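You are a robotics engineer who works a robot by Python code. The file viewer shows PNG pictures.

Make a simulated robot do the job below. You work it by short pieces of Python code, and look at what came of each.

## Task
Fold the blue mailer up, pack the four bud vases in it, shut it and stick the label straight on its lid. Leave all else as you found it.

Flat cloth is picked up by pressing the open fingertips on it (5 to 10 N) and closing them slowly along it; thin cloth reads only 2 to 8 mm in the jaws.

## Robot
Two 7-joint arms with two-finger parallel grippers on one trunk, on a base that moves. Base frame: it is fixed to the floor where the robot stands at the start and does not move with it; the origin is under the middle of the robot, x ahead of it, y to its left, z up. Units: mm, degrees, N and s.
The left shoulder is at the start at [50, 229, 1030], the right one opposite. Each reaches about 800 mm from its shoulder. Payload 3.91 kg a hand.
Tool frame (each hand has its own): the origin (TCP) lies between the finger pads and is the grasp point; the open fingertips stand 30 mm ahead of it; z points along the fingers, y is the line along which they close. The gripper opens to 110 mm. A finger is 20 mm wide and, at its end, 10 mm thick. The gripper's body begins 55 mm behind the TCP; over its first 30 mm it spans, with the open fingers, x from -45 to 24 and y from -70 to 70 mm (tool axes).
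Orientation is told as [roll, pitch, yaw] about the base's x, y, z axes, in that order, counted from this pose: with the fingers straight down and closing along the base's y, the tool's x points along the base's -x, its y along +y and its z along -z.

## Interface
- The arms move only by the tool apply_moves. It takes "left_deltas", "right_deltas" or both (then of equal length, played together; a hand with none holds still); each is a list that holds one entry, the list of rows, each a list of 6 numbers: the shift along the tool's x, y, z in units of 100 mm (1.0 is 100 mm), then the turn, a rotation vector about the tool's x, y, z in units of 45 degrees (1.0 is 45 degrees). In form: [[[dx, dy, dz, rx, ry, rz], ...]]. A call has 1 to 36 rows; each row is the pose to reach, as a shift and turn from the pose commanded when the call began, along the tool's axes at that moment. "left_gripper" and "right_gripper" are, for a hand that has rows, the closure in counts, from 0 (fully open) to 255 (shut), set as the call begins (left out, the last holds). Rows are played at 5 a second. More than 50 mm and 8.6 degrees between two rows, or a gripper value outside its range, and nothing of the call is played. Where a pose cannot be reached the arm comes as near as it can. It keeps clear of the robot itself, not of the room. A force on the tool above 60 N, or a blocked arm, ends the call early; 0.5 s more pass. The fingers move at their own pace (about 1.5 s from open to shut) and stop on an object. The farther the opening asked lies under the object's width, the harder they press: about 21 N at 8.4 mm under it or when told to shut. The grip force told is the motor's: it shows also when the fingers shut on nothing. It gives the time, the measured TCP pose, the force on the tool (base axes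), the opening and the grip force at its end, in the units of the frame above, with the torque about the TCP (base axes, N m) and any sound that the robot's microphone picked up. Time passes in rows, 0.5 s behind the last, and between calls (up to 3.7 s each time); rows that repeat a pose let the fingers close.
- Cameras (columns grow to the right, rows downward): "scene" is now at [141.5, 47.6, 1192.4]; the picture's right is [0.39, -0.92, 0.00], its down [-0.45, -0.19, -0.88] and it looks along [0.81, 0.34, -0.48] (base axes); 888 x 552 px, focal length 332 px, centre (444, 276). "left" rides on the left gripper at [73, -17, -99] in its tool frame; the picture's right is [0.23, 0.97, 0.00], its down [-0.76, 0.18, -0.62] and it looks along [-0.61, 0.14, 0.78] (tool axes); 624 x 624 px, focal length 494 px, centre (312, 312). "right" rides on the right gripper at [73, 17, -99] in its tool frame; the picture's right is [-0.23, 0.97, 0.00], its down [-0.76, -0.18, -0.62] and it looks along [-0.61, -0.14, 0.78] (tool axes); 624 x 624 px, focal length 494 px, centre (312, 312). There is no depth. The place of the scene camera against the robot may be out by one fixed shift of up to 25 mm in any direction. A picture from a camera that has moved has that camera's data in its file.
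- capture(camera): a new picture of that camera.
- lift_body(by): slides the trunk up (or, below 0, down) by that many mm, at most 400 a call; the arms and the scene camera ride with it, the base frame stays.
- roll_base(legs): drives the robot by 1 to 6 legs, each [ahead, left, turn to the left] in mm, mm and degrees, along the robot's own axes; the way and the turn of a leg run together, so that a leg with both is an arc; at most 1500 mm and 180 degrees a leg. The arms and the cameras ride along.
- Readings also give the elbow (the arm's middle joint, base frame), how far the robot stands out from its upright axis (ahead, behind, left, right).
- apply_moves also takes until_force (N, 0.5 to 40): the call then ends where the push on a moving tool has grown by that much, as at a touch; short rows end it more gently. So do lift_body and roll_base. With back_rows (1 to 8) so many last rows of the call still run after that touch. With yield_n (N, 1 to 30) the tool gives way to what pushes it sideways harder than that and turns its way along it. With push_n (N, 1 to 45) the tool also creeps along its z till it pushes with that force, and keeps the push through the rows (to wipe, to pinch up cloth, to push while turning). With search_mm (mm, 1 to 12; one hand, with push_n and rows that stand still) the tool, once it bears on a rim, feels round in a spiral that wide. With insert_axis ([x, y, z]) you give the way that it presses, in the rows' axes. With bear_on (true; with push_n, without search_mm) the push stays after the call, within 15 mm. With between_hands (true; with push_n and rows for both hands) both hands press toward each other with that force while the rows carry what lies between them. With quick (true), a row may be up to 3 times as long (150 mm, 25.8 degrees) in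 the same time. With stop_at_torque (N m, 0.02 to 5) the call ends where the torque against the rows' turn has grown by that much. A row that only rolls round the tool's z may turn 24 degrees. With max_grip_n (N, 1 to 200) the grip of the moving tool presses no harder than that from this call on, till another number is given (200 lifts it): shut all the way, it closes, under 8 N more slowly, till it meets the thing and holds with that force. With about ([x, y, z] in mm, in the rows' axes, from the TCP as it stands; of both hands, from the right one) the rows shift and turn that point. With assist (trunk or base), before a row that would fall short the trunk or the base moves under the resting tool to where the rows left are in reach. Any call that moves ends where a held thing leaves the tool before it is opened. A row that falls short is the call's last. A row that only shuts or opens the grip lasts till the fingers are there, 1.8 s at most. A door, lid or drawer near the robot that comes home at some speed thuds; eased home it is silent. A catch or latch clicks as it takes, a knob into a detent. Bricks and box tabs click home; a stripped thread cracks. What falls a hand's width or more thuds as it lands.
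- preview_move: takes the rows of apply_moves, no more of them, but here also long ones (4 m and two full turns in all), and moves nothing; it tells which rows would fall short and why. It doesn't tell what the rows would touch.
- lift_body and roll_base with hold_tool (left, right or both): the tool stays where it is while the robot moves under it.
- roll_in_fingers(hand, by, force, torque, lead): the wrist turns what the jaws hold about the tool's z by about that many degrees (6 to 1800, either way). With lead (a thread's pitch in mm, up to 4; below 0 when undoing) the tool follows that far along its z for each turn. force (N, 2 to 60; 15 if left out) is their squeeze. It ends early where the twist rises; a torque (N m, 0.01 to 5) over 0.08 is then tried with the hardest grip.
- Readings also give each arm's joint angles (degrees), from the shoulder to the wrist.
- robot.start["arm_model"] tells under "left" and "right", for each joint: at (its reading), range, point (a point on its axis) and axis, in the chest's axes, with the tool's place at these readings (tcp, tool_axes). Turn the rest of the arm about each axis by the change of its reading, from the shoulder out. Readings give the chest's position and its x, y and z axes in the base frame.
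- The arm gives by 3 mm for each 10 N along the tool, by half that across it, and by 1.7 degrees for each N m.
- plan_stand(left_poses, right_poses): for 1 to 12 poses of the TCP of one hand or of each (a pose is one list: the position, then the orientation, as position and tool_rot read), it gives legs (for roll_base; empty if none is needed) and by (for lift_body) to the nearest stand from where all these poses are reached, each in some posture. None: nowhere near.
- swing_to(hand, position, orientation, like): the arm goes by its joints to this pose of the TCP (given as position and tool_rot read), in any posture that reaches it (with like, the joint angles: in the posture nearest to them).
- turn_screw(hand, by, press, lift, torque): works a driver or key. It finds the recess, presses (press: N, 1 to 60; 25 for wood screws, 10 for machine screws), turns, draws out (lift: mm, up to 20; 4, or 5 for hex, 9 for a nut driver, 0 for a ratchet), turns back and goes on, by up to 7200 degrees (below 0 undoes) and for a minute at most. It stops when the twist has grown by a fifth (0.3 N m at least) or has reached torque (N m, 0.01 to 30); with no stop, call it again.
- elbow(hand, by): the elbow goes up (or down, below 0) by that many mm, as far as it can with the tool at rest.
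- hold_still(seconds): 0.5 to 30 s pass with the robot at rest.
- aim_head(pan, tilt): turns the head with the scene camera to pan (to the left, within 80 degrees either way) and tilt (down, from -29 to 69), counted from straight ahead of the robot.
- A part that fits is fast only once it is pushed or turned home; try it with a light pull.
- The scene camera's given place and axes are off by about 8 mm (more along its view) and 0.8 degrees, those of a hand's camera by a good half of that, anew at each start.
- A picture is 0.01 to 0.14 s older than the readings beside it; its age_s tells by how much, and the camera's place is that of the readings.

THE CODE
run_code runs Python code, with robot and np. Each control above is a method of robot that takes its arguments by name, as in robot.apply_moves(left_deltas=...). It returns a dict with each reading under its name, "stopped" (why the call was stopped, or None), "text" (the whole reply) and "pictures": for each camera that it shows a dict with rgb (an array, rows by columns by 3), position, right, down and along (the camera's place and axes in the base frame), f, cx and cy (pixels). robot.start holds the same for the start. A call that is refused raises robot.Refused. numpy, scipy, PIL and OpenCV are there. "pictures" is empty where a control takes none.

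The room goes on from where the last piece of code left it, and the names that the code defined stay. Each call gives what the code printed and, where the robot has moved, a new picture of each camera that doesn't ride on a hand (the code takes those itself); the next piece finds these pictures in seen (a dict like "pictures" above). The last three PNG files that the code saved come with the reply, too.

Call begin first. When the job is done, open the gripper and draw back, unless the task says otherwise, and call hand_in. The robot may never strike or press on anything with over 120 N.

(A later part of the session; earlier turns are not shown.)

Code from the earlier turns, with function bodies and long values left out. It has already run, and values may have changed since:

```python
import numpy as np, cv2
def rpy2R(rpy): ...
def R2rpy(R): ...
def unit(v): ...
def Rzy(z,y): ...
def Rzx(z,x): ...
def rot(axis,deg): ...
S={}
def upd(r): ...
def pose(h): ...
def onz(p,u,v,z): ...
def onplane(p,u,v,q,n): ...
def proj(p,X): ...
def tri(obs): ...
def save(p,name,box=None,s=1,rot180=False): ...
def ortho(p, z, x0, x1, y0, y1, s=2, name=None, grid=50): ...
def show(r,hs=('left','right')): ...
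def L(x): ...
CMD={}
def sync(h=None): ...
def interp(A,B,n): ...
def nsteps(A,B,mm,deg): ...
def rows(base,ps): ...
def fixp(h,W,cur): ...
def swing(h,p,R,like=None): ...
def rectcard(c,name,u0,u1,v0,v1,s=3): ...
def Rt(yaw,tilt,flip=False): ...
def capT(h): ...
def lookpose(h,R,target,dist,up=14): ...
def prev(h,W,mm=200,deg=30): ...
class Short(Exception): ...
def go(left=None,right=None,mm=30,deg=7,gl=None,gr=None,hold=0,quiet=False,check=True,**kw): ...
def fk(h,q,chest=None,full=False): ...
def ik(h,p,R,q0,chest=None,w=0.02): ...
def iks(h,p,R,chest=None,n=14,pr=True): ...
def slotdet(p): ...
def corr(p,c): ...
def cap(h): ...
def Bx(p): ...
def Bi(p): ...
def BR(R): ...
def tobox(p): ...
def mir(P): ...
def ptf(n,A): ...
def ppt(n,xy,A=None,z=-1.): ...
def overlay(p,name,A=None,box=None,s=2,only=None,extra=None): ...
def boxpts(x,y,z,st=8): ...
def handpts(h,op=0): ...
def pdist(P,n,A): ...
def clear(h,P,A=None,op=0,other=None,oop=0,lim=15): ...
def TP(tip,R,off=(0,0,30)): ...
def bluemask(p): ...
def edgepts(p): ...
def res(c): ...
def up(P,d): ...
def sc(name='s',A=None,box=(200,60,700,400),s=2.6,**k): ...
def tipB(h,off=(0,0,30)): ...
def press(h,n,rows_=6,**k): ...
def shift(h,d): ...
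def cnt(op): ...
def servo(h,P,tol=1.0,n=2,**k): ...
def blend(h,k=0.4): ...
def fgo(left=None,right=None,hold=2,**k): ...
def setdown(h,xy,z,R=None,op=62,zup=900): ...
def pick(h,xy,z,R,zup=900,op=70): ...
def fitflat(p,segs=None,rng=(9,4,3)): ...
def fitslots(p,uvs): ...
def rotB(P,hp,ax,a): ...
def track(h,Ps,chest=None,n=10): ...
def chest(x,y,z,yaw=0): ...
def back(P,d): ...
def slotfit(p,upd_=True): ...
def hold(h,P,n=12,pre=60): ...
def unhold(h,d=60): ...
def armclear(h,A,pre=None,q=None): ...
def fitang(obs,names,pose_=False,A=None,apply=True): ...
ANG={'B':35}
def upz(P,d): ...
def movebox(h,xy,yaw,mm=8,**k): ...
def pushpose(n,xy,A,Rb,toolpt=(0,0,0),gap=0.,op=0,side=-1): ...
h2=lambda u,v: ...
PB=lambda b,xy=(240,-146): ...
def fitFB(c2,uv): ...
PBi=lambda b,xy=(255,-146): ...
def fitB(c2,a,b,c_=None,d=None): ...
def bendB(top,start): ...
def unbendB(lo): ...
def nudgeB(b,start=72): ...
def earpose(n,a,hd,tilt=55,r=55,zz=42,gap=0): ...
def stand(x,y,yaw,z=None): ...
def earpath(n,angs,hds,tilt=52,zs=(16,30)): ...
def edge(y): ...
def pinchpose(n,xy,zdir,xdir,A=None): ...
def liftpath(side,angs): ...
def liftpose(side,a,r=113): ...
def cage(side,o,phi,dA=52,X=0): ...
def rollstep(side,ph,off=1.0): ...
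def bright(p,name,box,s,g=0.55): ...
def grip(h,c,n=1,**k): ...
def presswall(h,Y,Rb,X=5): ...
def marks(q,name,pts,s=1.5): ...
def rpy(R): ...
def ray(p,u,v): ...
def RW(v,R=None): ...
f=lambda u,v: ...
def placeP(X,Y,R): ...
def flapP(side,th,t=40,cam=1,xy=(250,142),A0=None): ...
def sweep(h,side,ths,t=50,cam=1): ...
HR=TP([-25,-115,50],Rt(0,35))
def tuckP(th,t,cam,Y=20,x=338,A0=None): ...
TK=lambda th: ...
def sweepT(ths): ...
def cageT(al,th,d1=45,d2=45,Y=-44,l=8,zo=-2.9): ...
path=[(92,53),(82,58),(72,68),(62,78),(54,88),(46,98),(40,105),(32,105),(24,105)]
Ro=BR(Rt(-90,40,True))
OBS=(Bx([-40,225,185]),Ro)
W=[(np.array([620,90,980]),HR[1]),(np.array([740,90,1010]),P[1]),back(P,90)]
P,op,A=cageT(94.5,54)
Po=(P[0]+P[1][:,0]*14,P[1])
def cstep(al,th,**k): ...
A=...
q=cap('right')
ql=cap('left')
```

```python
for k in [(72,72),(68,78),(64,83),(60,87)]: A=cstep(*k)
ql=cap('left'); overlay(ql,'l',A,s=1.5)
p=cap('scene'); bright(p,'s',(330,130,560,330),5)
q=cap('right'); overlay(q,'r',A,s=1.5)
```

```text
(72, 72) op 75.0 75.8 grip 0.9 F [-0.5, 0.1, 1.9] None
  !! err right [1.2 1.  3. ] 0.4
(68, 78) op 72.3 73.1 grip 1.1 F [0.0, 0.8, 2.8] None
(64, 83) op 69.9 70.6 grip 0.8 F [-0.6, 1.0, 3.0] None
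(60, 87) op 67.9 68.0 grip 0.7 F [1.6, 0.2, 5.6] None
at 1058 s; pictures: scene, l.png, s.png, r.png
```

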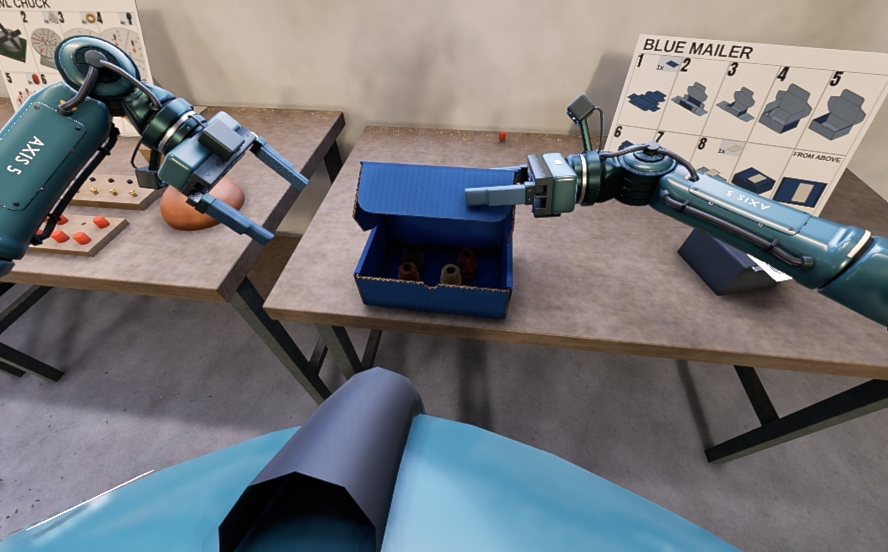

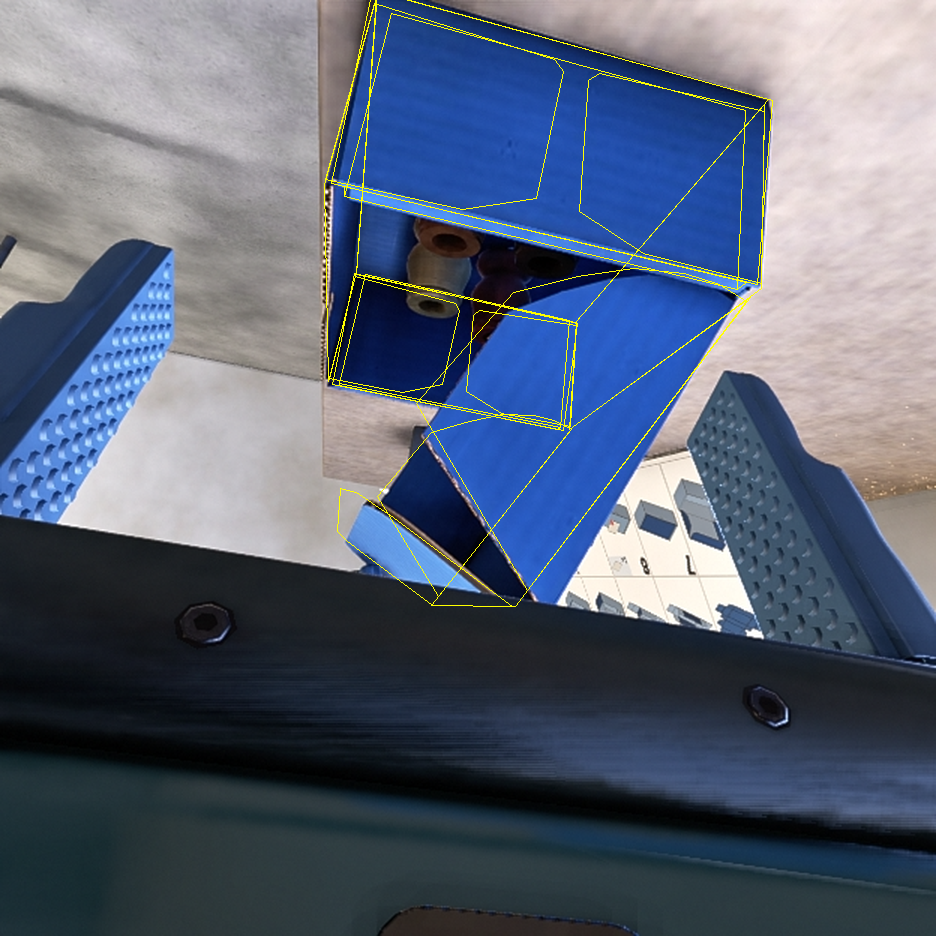

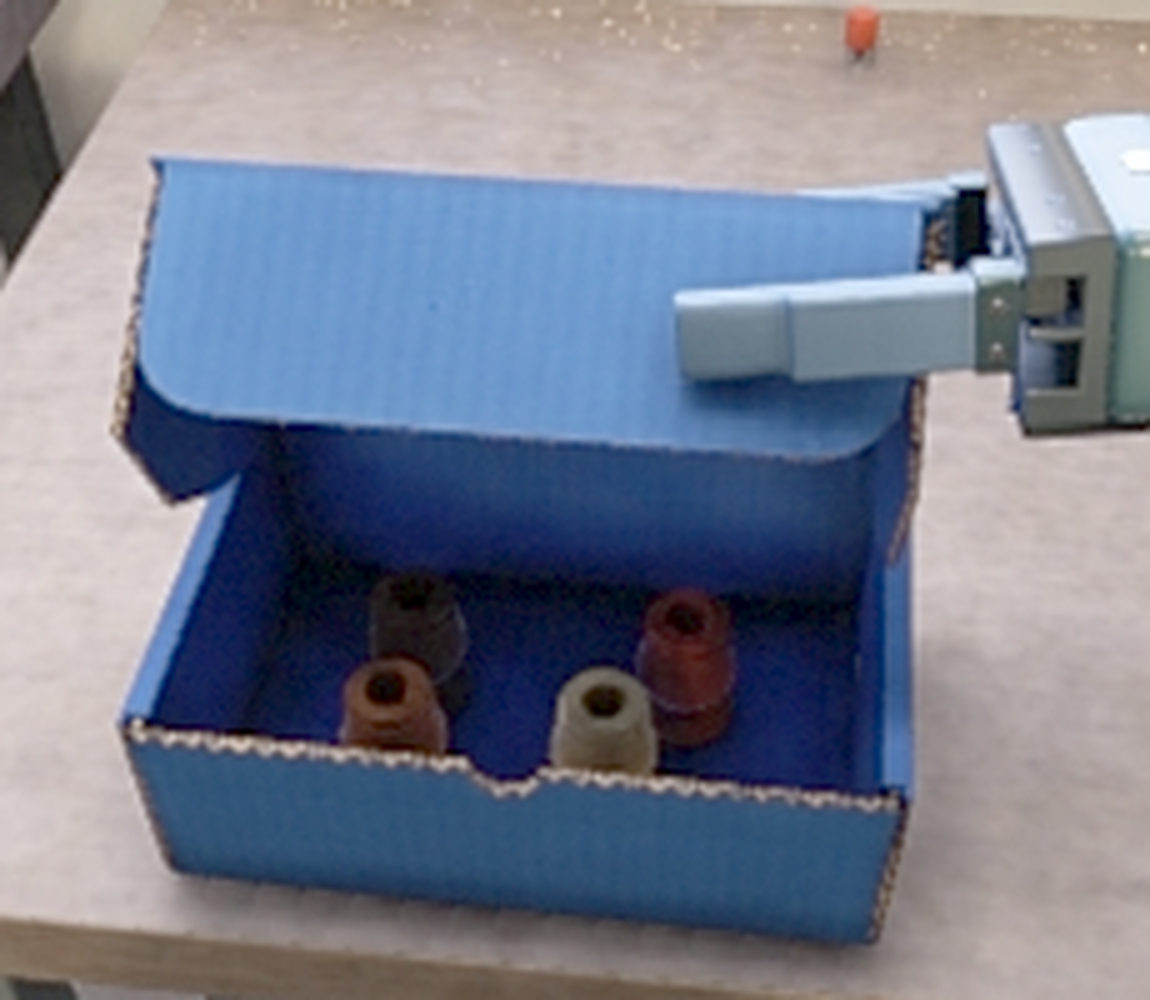

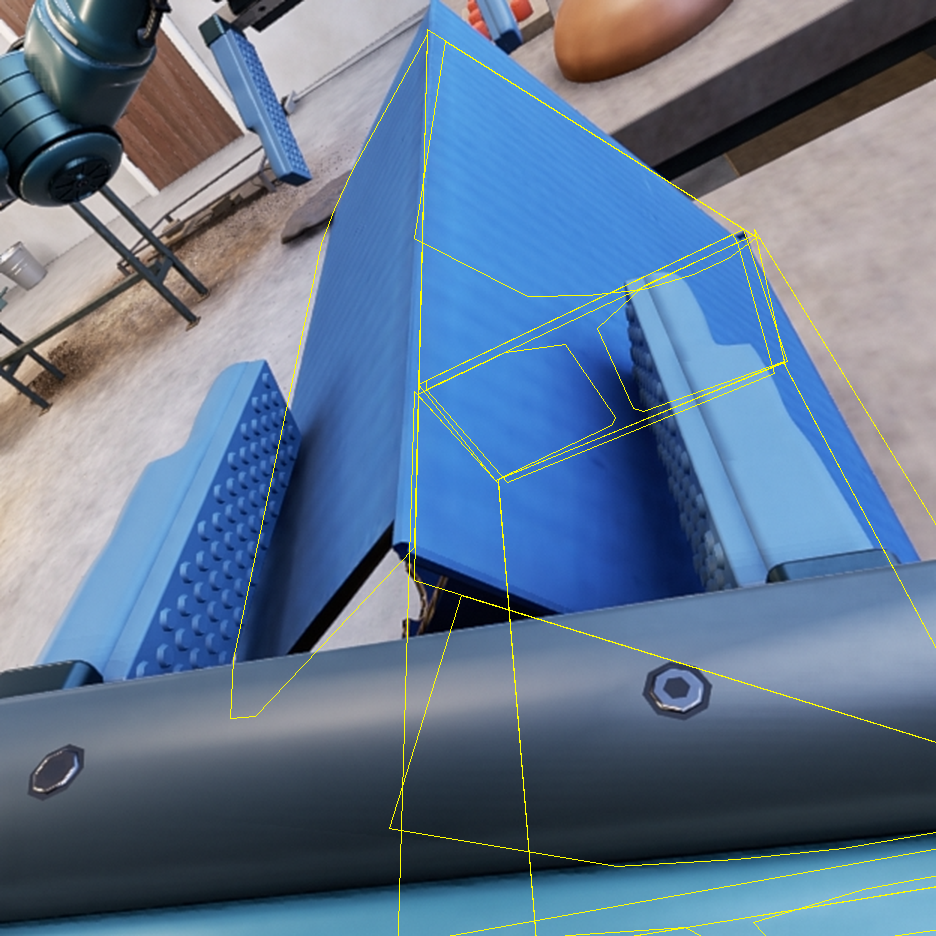

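```python
bright(ql,'l',(340,130,540,260),6)
Ro2=BR(Rt(-60,35,True))
P2=lookpose('left',Ro2,Bx([50,112,82]),190,up=12); print(Bi(P2[0]),clear('left',P2,A,op=110,lim=30))
```

```text
[ 23.6 152.9 134.5] {'BODY:lid': 24.9, 'f:fL': -0.9, 'BODY:fL': 25.7, 'BODY:T': 20.0, 'zf': 104.2, 'zb': 144.0}
at 1058 s; pictures: l.png
```

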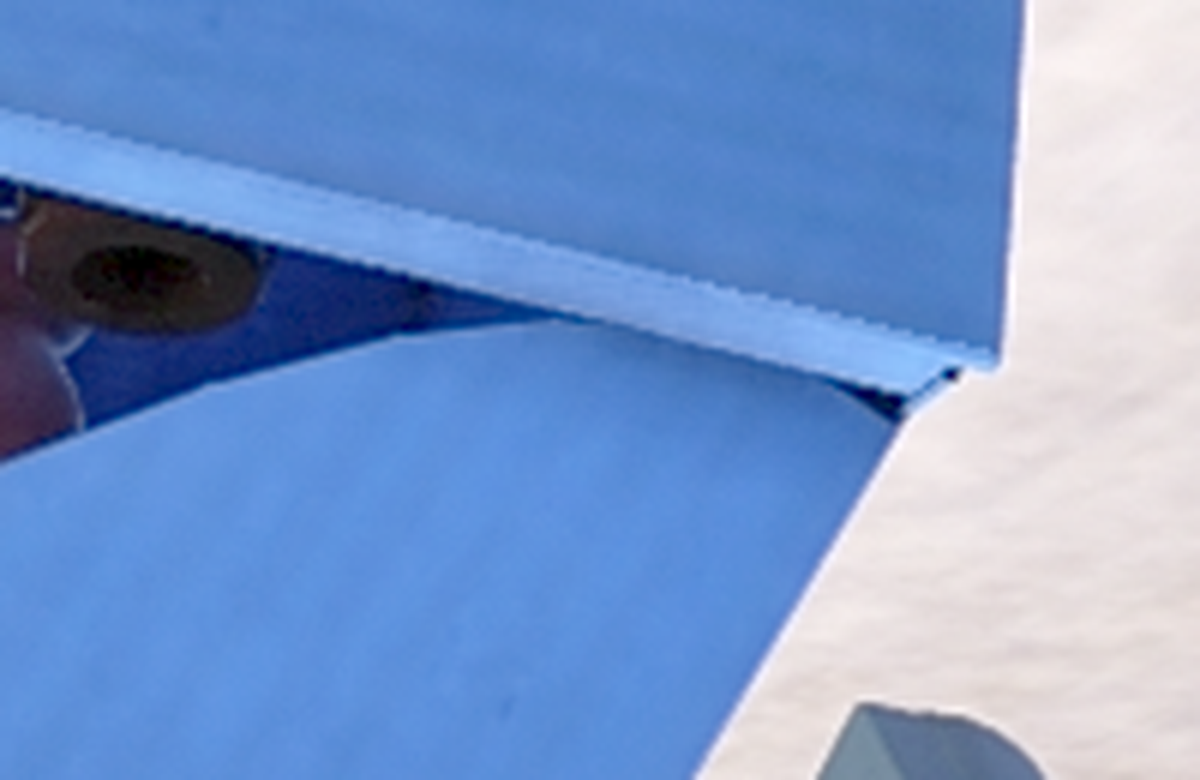

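```python
for k in [(56,91),(52,95),(47,98),(42,100)]: A=cstep(*k)
ql=cap('left'); overlay(ql,'l',A,s=1.5)
p=cap('scene'); bright(p,'s',(330,130,560,330),5)
q=cap('right'); overlay(q,'r',A,s=1.5)
```

```text
(56, 91) op 65.8 66.7 grip 1.0 F [-0.5, -0.8, 3.6] None
  >> ['stopped in row 4 (right hand): the held thing left the tool; the commanded pose is now the measured one']
(52, 95) op 63.6 63.4 grip 0.9 F [0.4, -0.6, 1.3] stopped in row 4 (right hand): the held thing left the tool; the commanded pose is now the measured one
(47, 98) op 61.9 63.6 grip 2.4 F [-0.6, -0.4, 2.6] None
(42, 100) op 60.8 61.3 grip 2.2 F [-1.0, 0.0, 4.2] None
at 1063 s; pictures: scene, l.png, s.png, r.png
```

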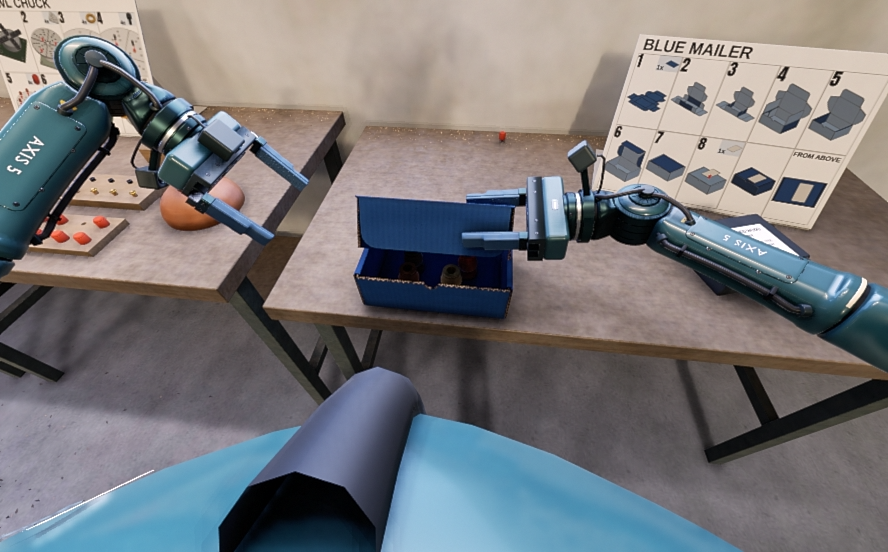

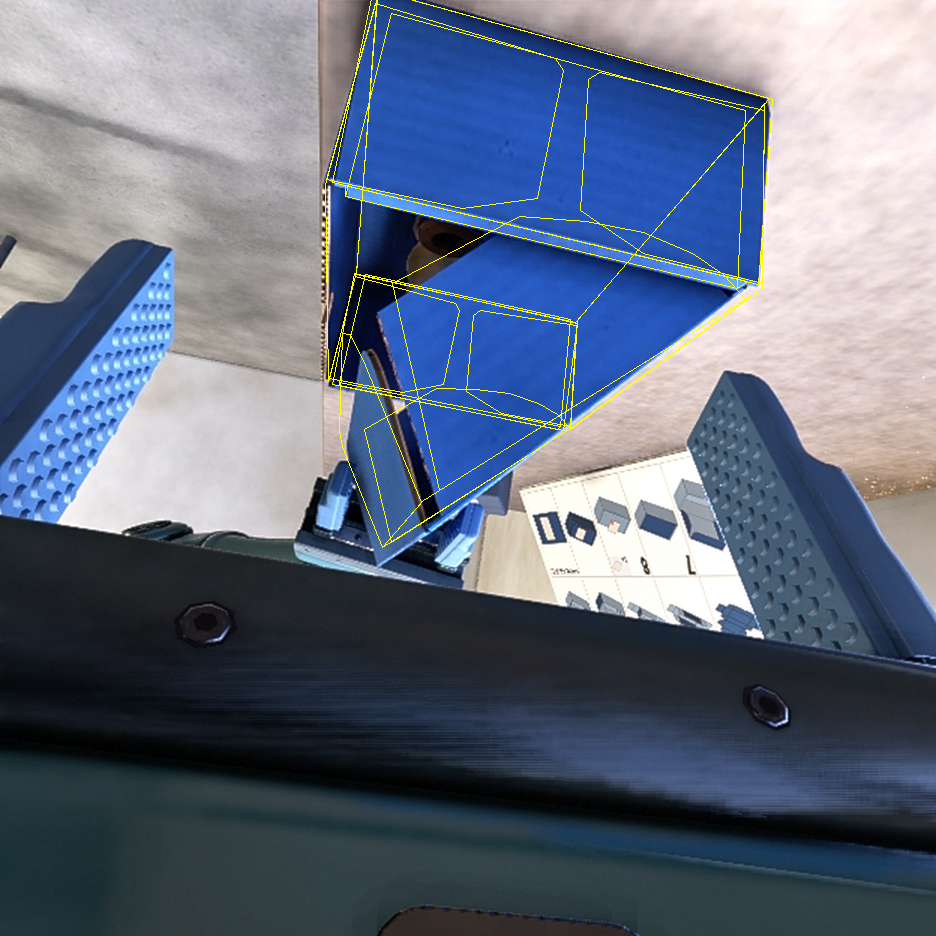

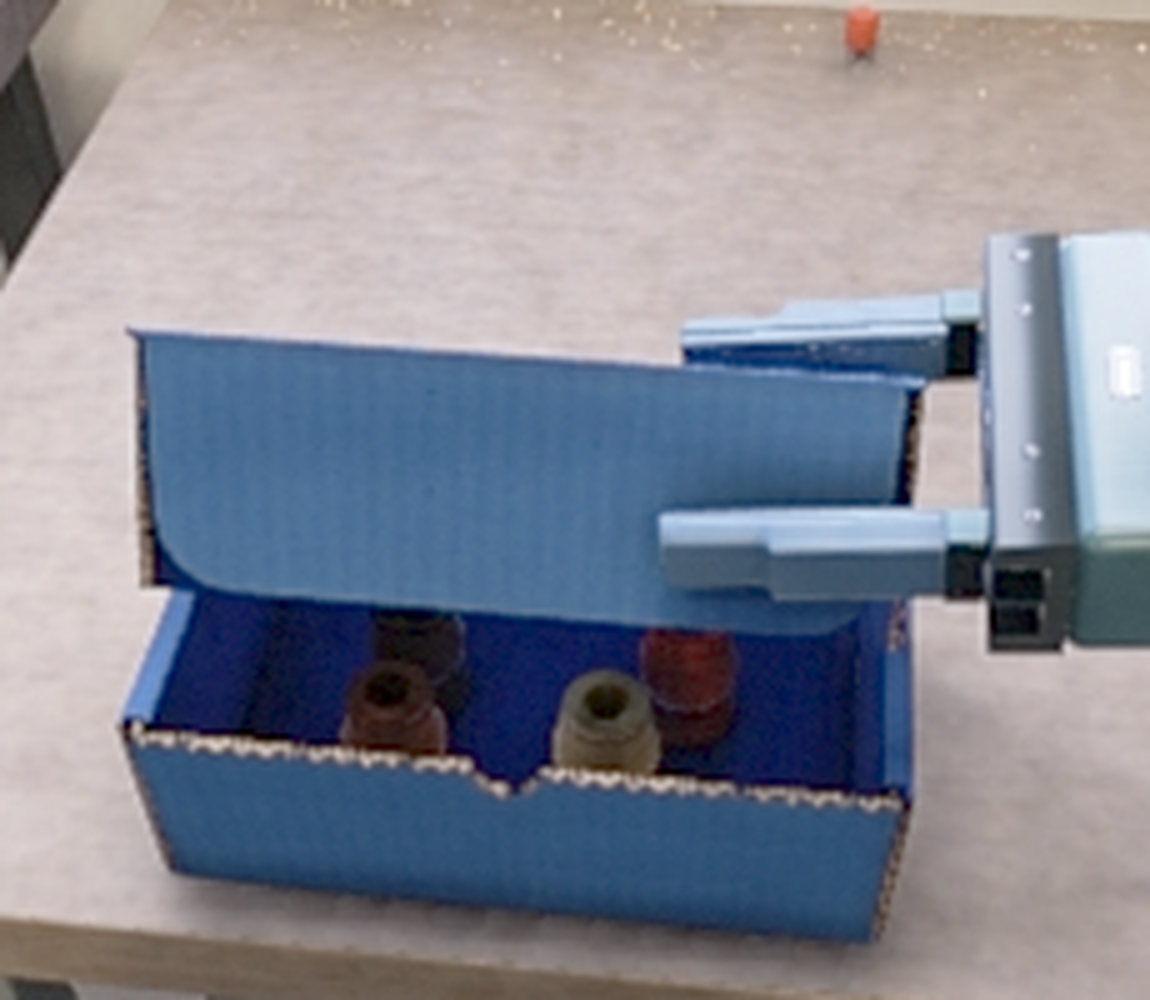

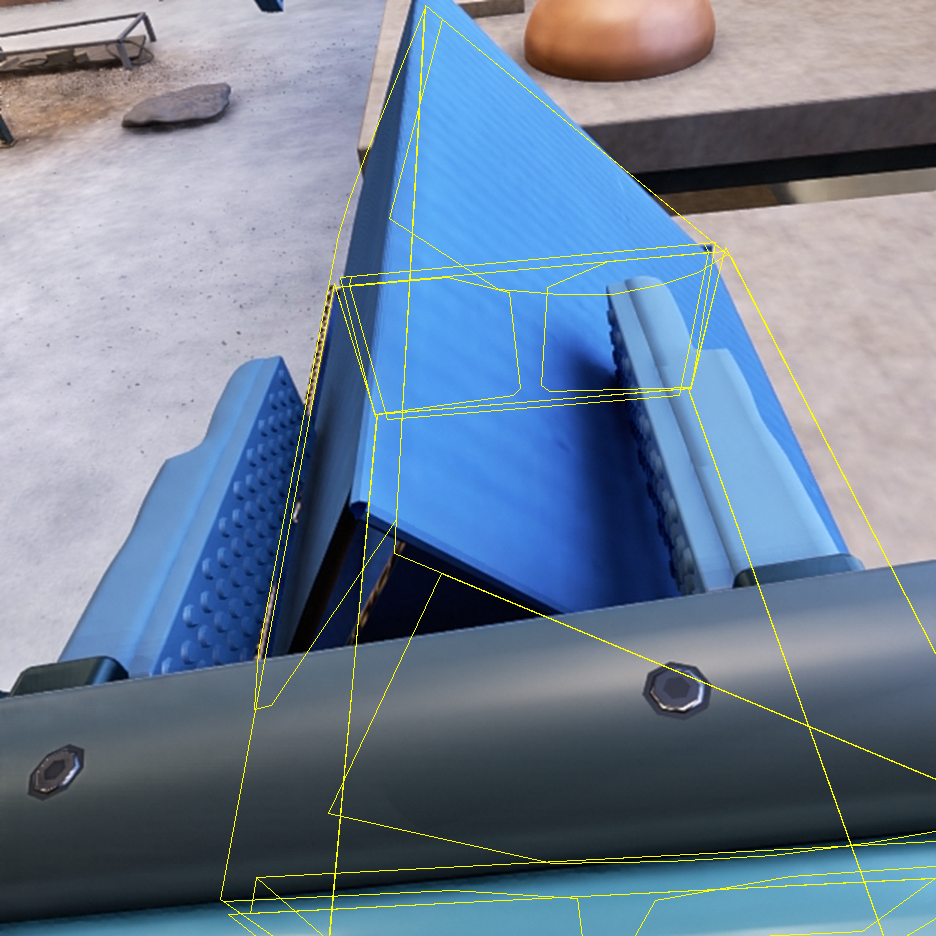

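```python
def cstep2(al,th,op=None,**k):
    P,op_,A=cageT(al,th,**k)
    r=go(right=[P],mm=4,deg=2,hold=1,quiet=True)
    print((al,th),S['right_opening'],'grip',S['right_grasp_force'],'F',S['right_force'],r['stopped']); return A
for k in [(38,100),(34,100),(30,100)]: A=cstep2(*k)
ql=cap('left'); overlay(ql,'l',A,box=(150,60,540,400),s=3.2)
p=cap('scene'); bright(p,'s',(330,130,560,330),5)
q=cap('right'); save(q,'r',s=1.5)
```

```text
(38, 100) 61.8 grip 2.3 F [-1.9, -1.1, 4.4] None
(34, 100) 61.5 grip 2.4 F [-1.8, -0.4, 3.2] None
(30, 100) 61.2 grip 2.4 F [-1.1, -0.5, 2.7] None
at 1066 s; pictures: scene, l.png, s.png, r.png
```

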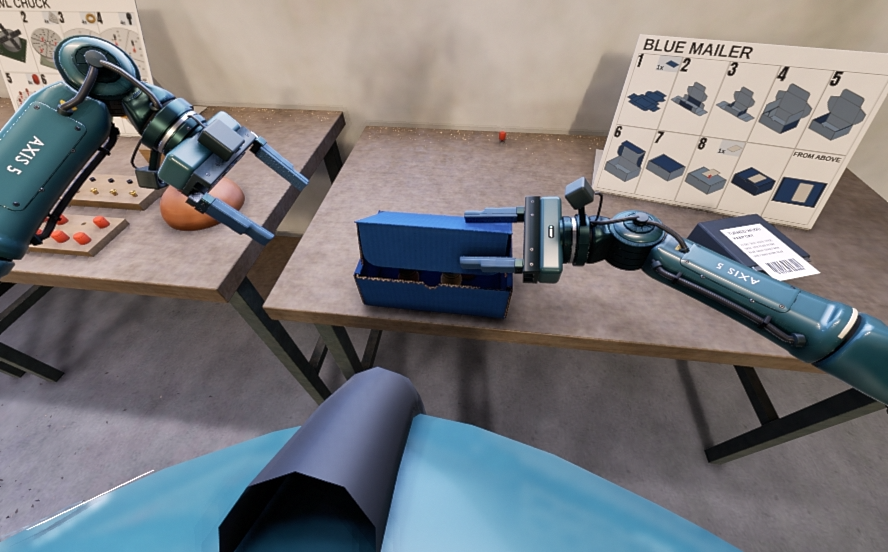

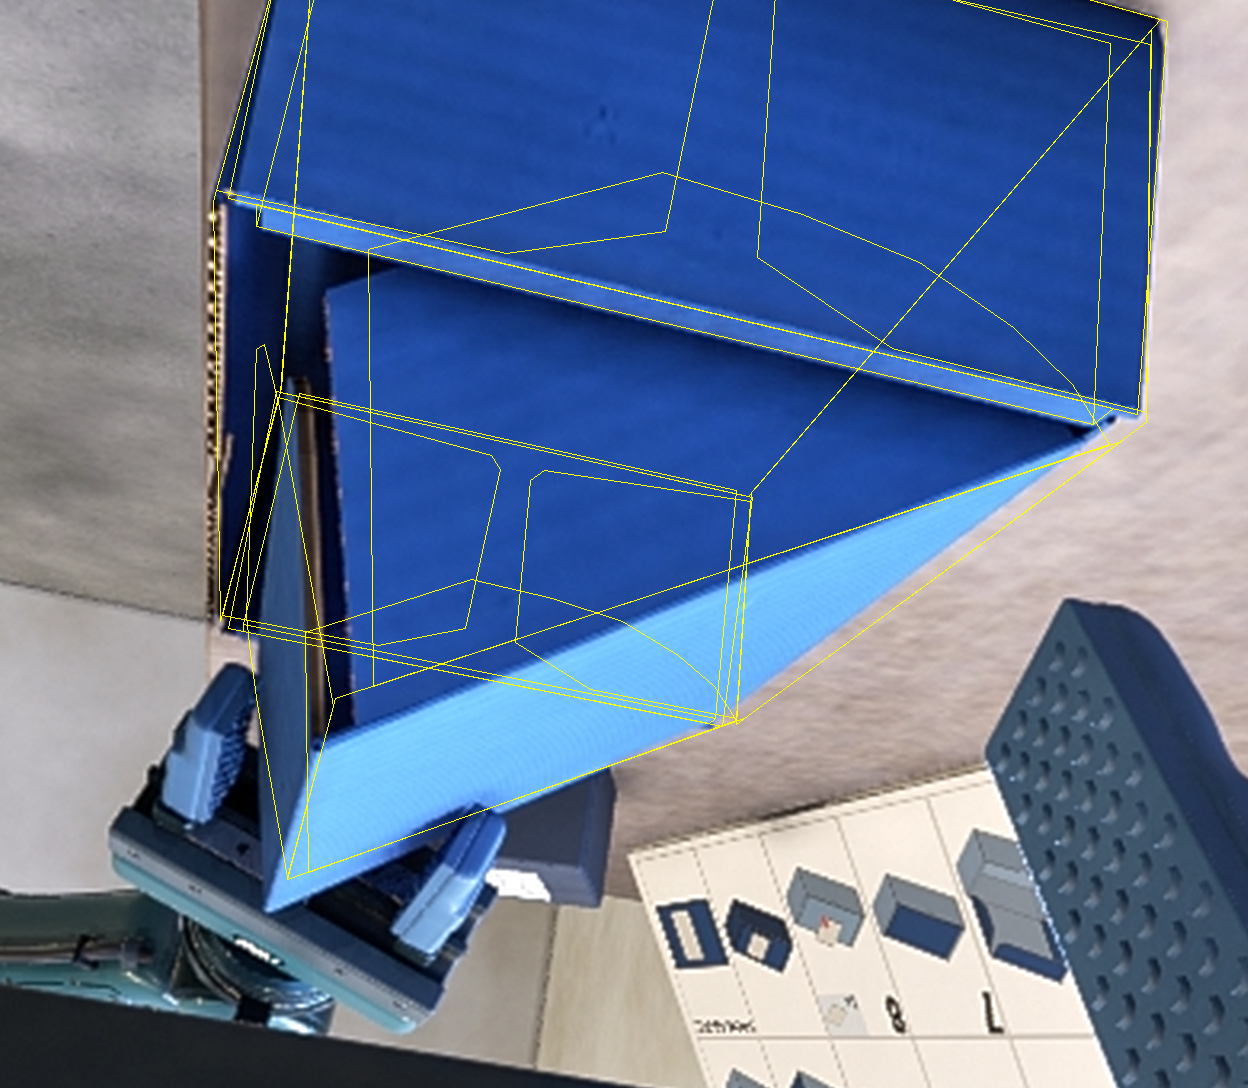

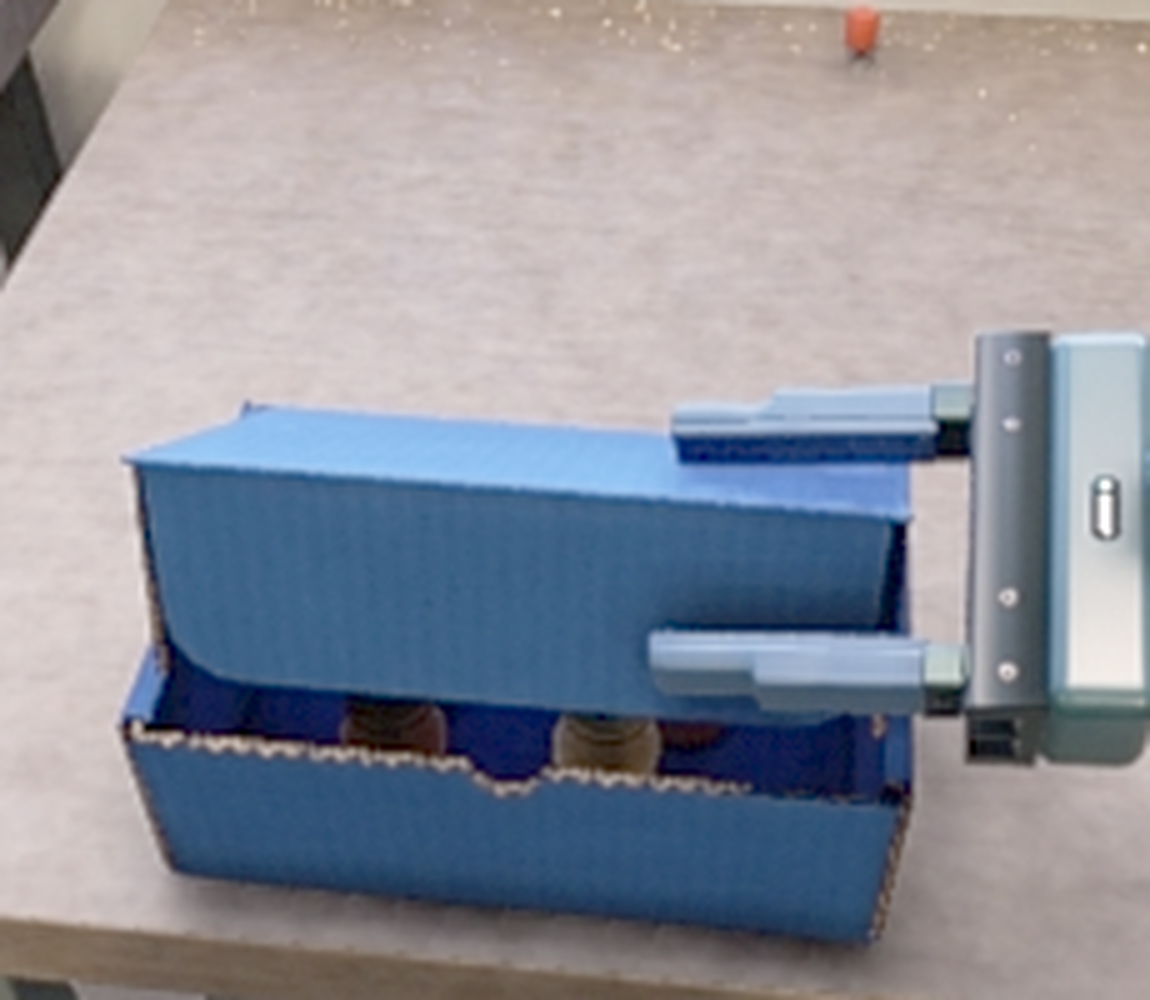

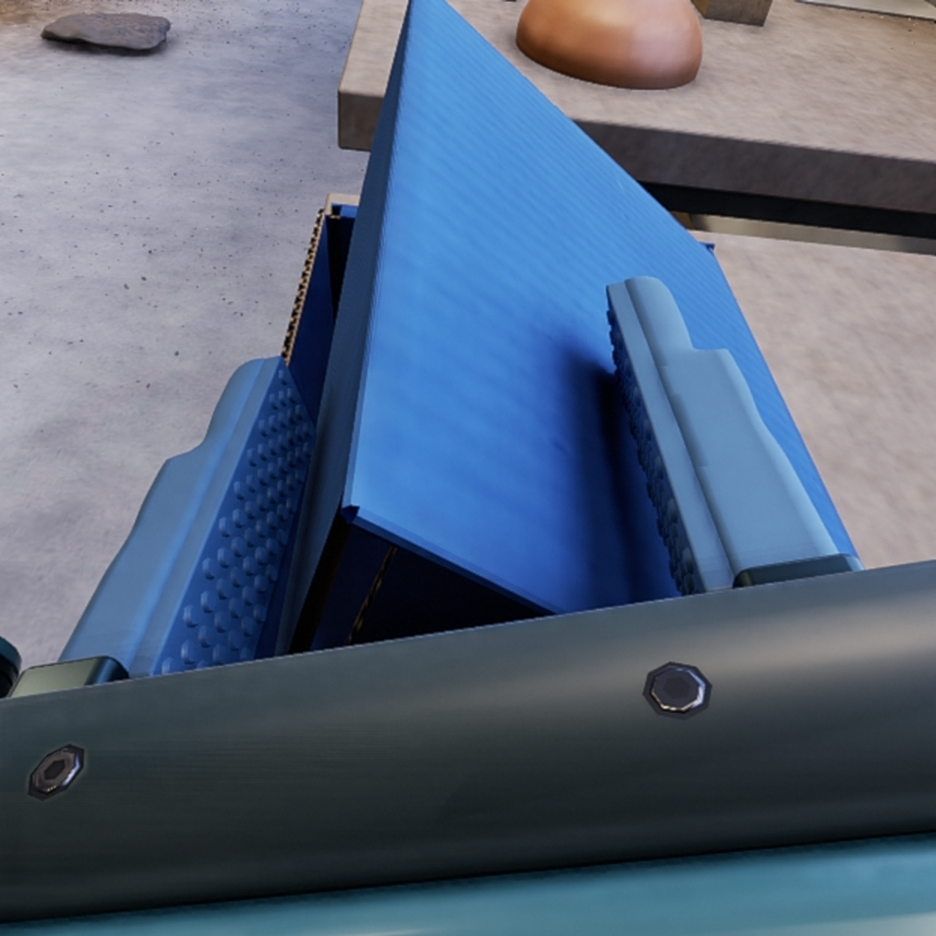

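```python
def onY(q,u,v,Y):
    o,d=ray(q,u,v); ob=Bi(o); db=Bi(o+d)-ob; return ob+db*(Y-ob[1])/db[1]
f=lambda u,v:(150+u/3.2,60+v/3.2)
for nm,(u,v,Y) in dict(creaseL=(315,749,107.5),creaseR=(268,912,-107.5),hingeL=(1090,442,107.5),tipL=(292,380,84),Fl=(224,205,116),Fr=(219,622,-116),flapcorner=(325,292,108),fingerlow=(232,663,-44),spineF=(260,226,110),spineB=(1096,424,110)).items():
    print(nm,onY(ql,*f(u,v),Y))
P,op,A=cageT(30,100); print('model',ppt('T',(304.5,107),A,z=-2.9),ppt('T',(376.5,84),A,z=-2.9),ppt('lid',(155,107),A,z=-2.9))
for s in (1,-1):
    for x in (-10,10):
        print(s,x,[tipB('right',(x,s*(S['right_opening']/2+t),30)) for t in (0,10)])
```

```text
creaseL [-49.3 107.5 160.2]
creaseR [ -51.3 -107.5  161.8]
hingeL [ 76.  107.5  78.4]
tipL [-64.9  84.   89.2]
Fl [-79.2 116.   77.4]
Fr [ -81.6 -116.    77. ]
flapcorner [-61.3 108.   83.9]
fingerlow [-71.9 -44.  108.2]
spineF [-73.6 110.   76.1]
spineB [ 75.5 110.   76.1]
model [-49.4 107.  152.2] [-74.   84.   84.6] [ 82.8 107.   78.5]
1 -10 [array([ -6.5, -42.7, 131.3]), array([  2.9, -42.7, 134.7])]
1 10 [array([-13.3, -40. , 149.9]), array([ -4. , -40. , 153.3])]
-1 -10 [array([-63.9, -42.8, 110. ]), array([-73.2, -42.8, 106.6])]
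-1 10 [array([-70.7, -40.1, 128.6]), array([-80.1, -40.1, 125.2])]
at 1066 s; pictures: none, as the robot has not moved
```

```python
P30=CMD['right']
for d in (3,6,9):
    P=rotB(P30,[77,0,78.4],[0,-1,0],d)
    print(d,Bi(P[0]+P[1]@np.array([-10,-40.6,30])))
    r=go(right=[P],mm=3,deg=1.5,hold=1,quiet=True); print(S['right_force'],S['right_opening'],r['stopped'])
ql=cap('left'); save(ql,'l',box=(150,60,540,400),s=3.2)
p=cap('scene'); bright(p,'s',(330,130,560,330),5)
```

```text
3 [-75.6 -44.   98.5]
[-0.9, -0.2, 2.8] 61.5 None
6 [-76.5 -44.   90.5]
[-1.6, 1.0, 2.7] 61.5 None
9 [-76.9 -44.   82.4]
[-0.2, 1.8, 2.1] 61.5 None
at 1069 s; pictures: scene, l.png, s.png
```

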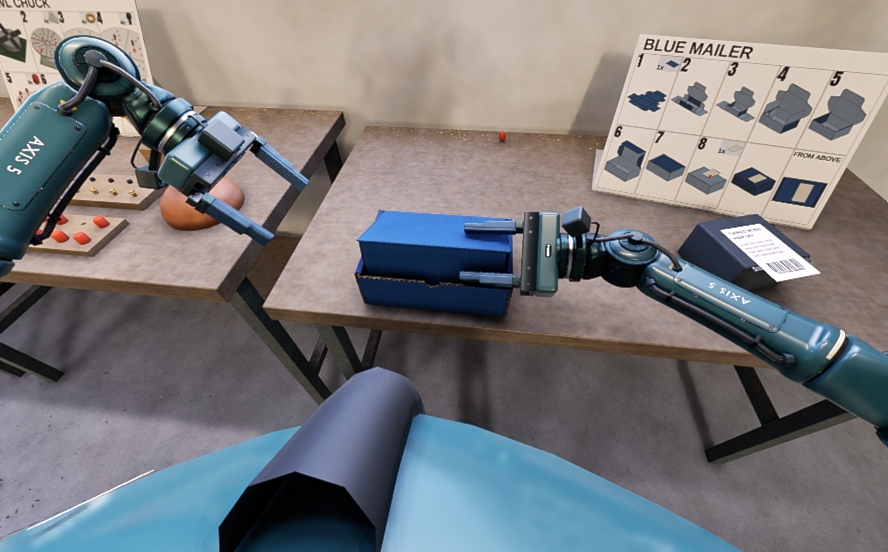

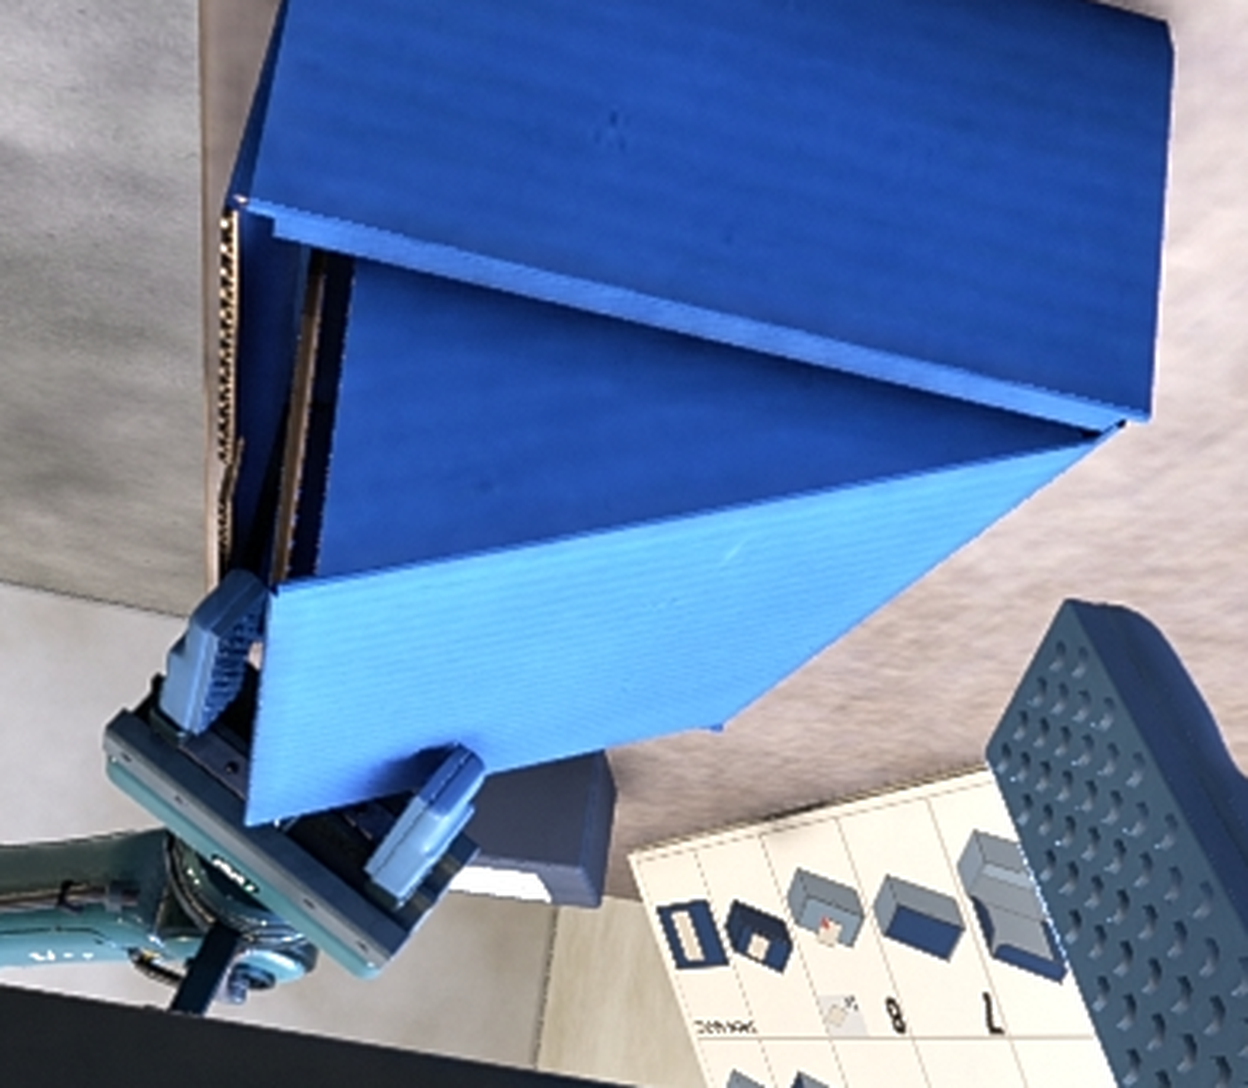

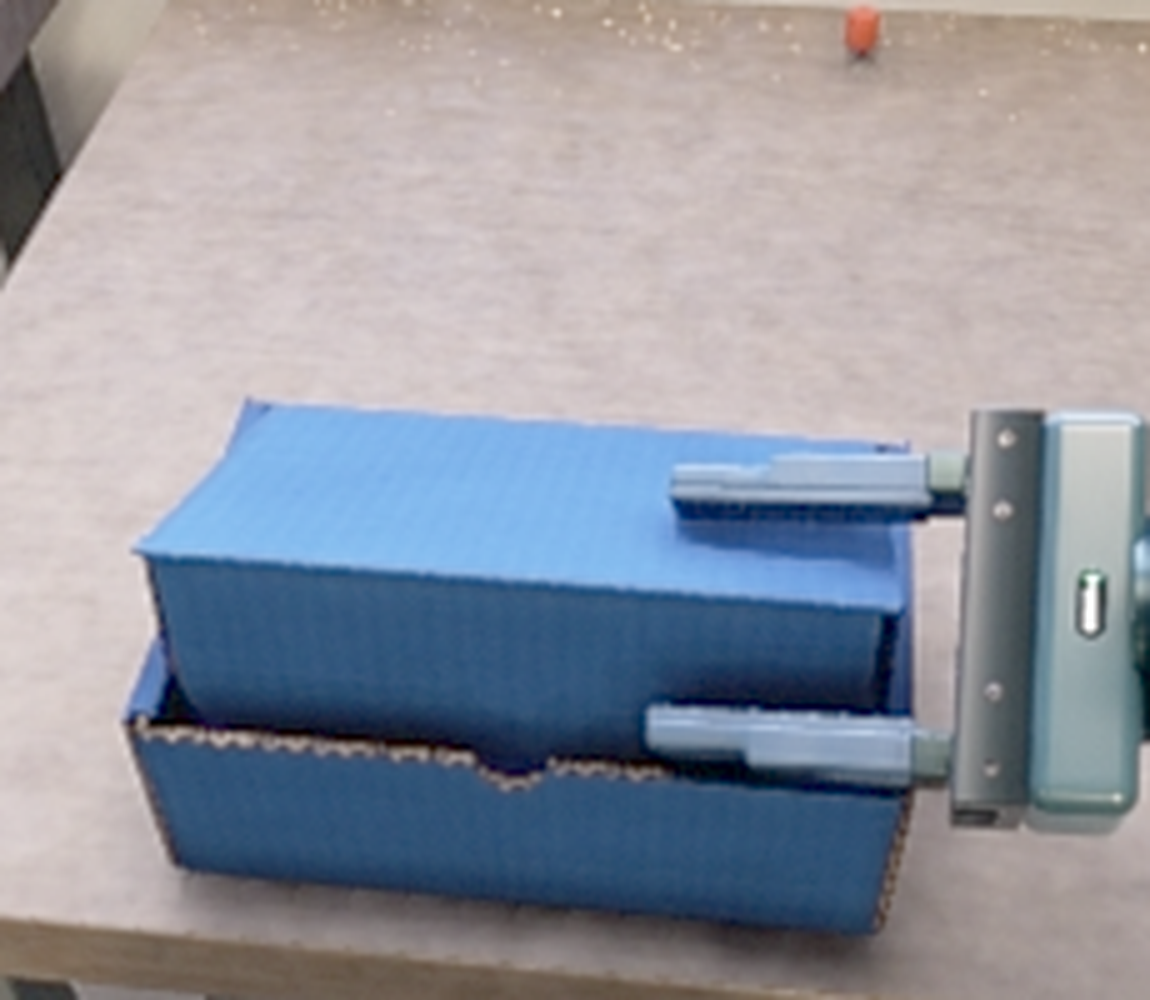

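```python
for nm,(u,v,Y) in dict(creaseL=(274,592,107.5),creaseR=(247,824,-107.5),hingeL=(1098,440,107.5),Fl=(235,210,116)).items():
    print(nm,onY(ql,*f(u,v),Y))
Rl=Rt(-90,20,True)
PL=TP([-22,25,131],Rl)
fgo(left=[(OBS[0]+[0,-20,50],Ro),up(PL,50),up(PL,12)],gl=255,quiet=True,max_grip_n=10)
go(left=[PL],mm=2,hold=2); print(tipB('left'),S['right_force'])
p=cap('scene'); bright(p,'s',(330,130,560,330),5)
```

```text
creaseL [-60.  107.5 136.1]
creaseR [ -61.7 -107.5  137.5]
hingeL [ 77.7 107.5  77.4]
Fl [-77.2 116.   77.6]
t 1074.6 stopped: None
  left [696.2, 341.5, 940.7] [0.2, -19.9, -88.7] F [0.3, -0.7, -0.3] open 10.1 0.0 q [67.6, 21.6, -58.3, 87.4, -100.3, 94.9, 141.8]
[-21.8  26.8 131. ] [-1.9, 0.0, 0.5]
at 1075 s; pictures: scene, s.png
```

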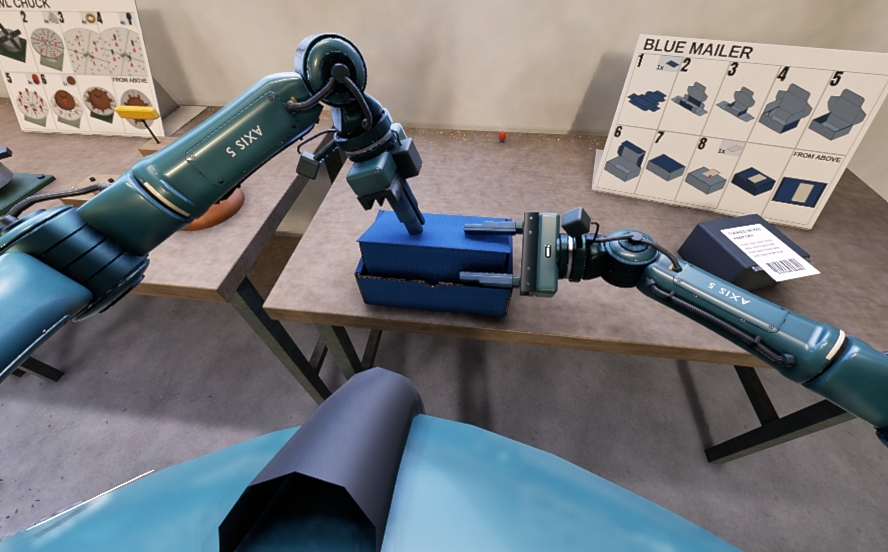

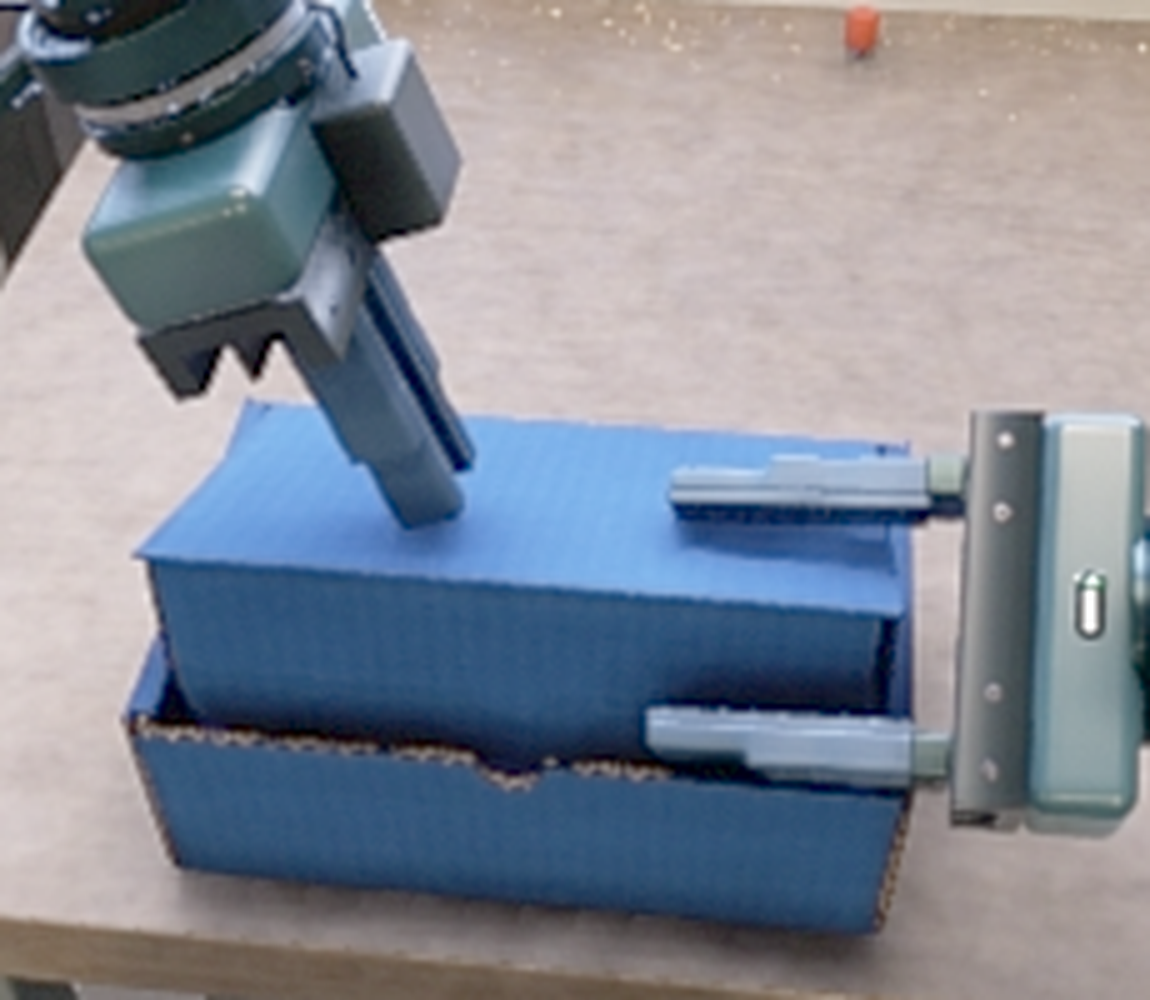

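```python
go(left=[up(PL,-4)],mm=1.5,hold=2)
Pr=CMD['right']
go(right=[(Pr[0]+np.array([-3,0,8]),Pr[1])],gr=cnt(82),mm=1.5,hold=3)
Pr=CMD['right']
go(right=[(Pr[0]+np.array([-4,-40,10]),Pr[1]),(Pr[0]+np.array([-4,-110,25]),Pr[1])],mm=10,hold=2)
p=cap('scene'); bright(p,'s',(330,130,560,330),5)
q=cap('right'); save(q,'r',s=1.5)
```

```text
t 1075.9 stopped: None
  left [695.4, 339.4, 936.0] [0.3, -19.9, -88.8] F [0.7, -0.9, -0.7] open 0.2 12.3 q [67.3, 21.6, -58.5, 87.3, -100.6, 94.5, 141.6]
t 1077.8 stopped: None
  right [671.4, 232.7, 902.0] [75.5, 59.9, -14.9] F [-1.0, -0.4, 0.8] open 82.3 0.1 q [36.8, 47.0, -55.9, 100.3, -42.8, 36.4, -114.2]
t 1081.0 stopped: None
  right [668.0, 122.4, 927.1] [75.5, 59.9, -14.9] F [0.2, -0.1, 0.1] open 82.3 0.0 q [29.1, 62.4, -45.0, 102.5, -30.3, 48.2, -121.5]
  !! err right [ 2.4  0.9 -1.8] 0.3
at 1081 s; pictures: scene, s.png, r.png
```

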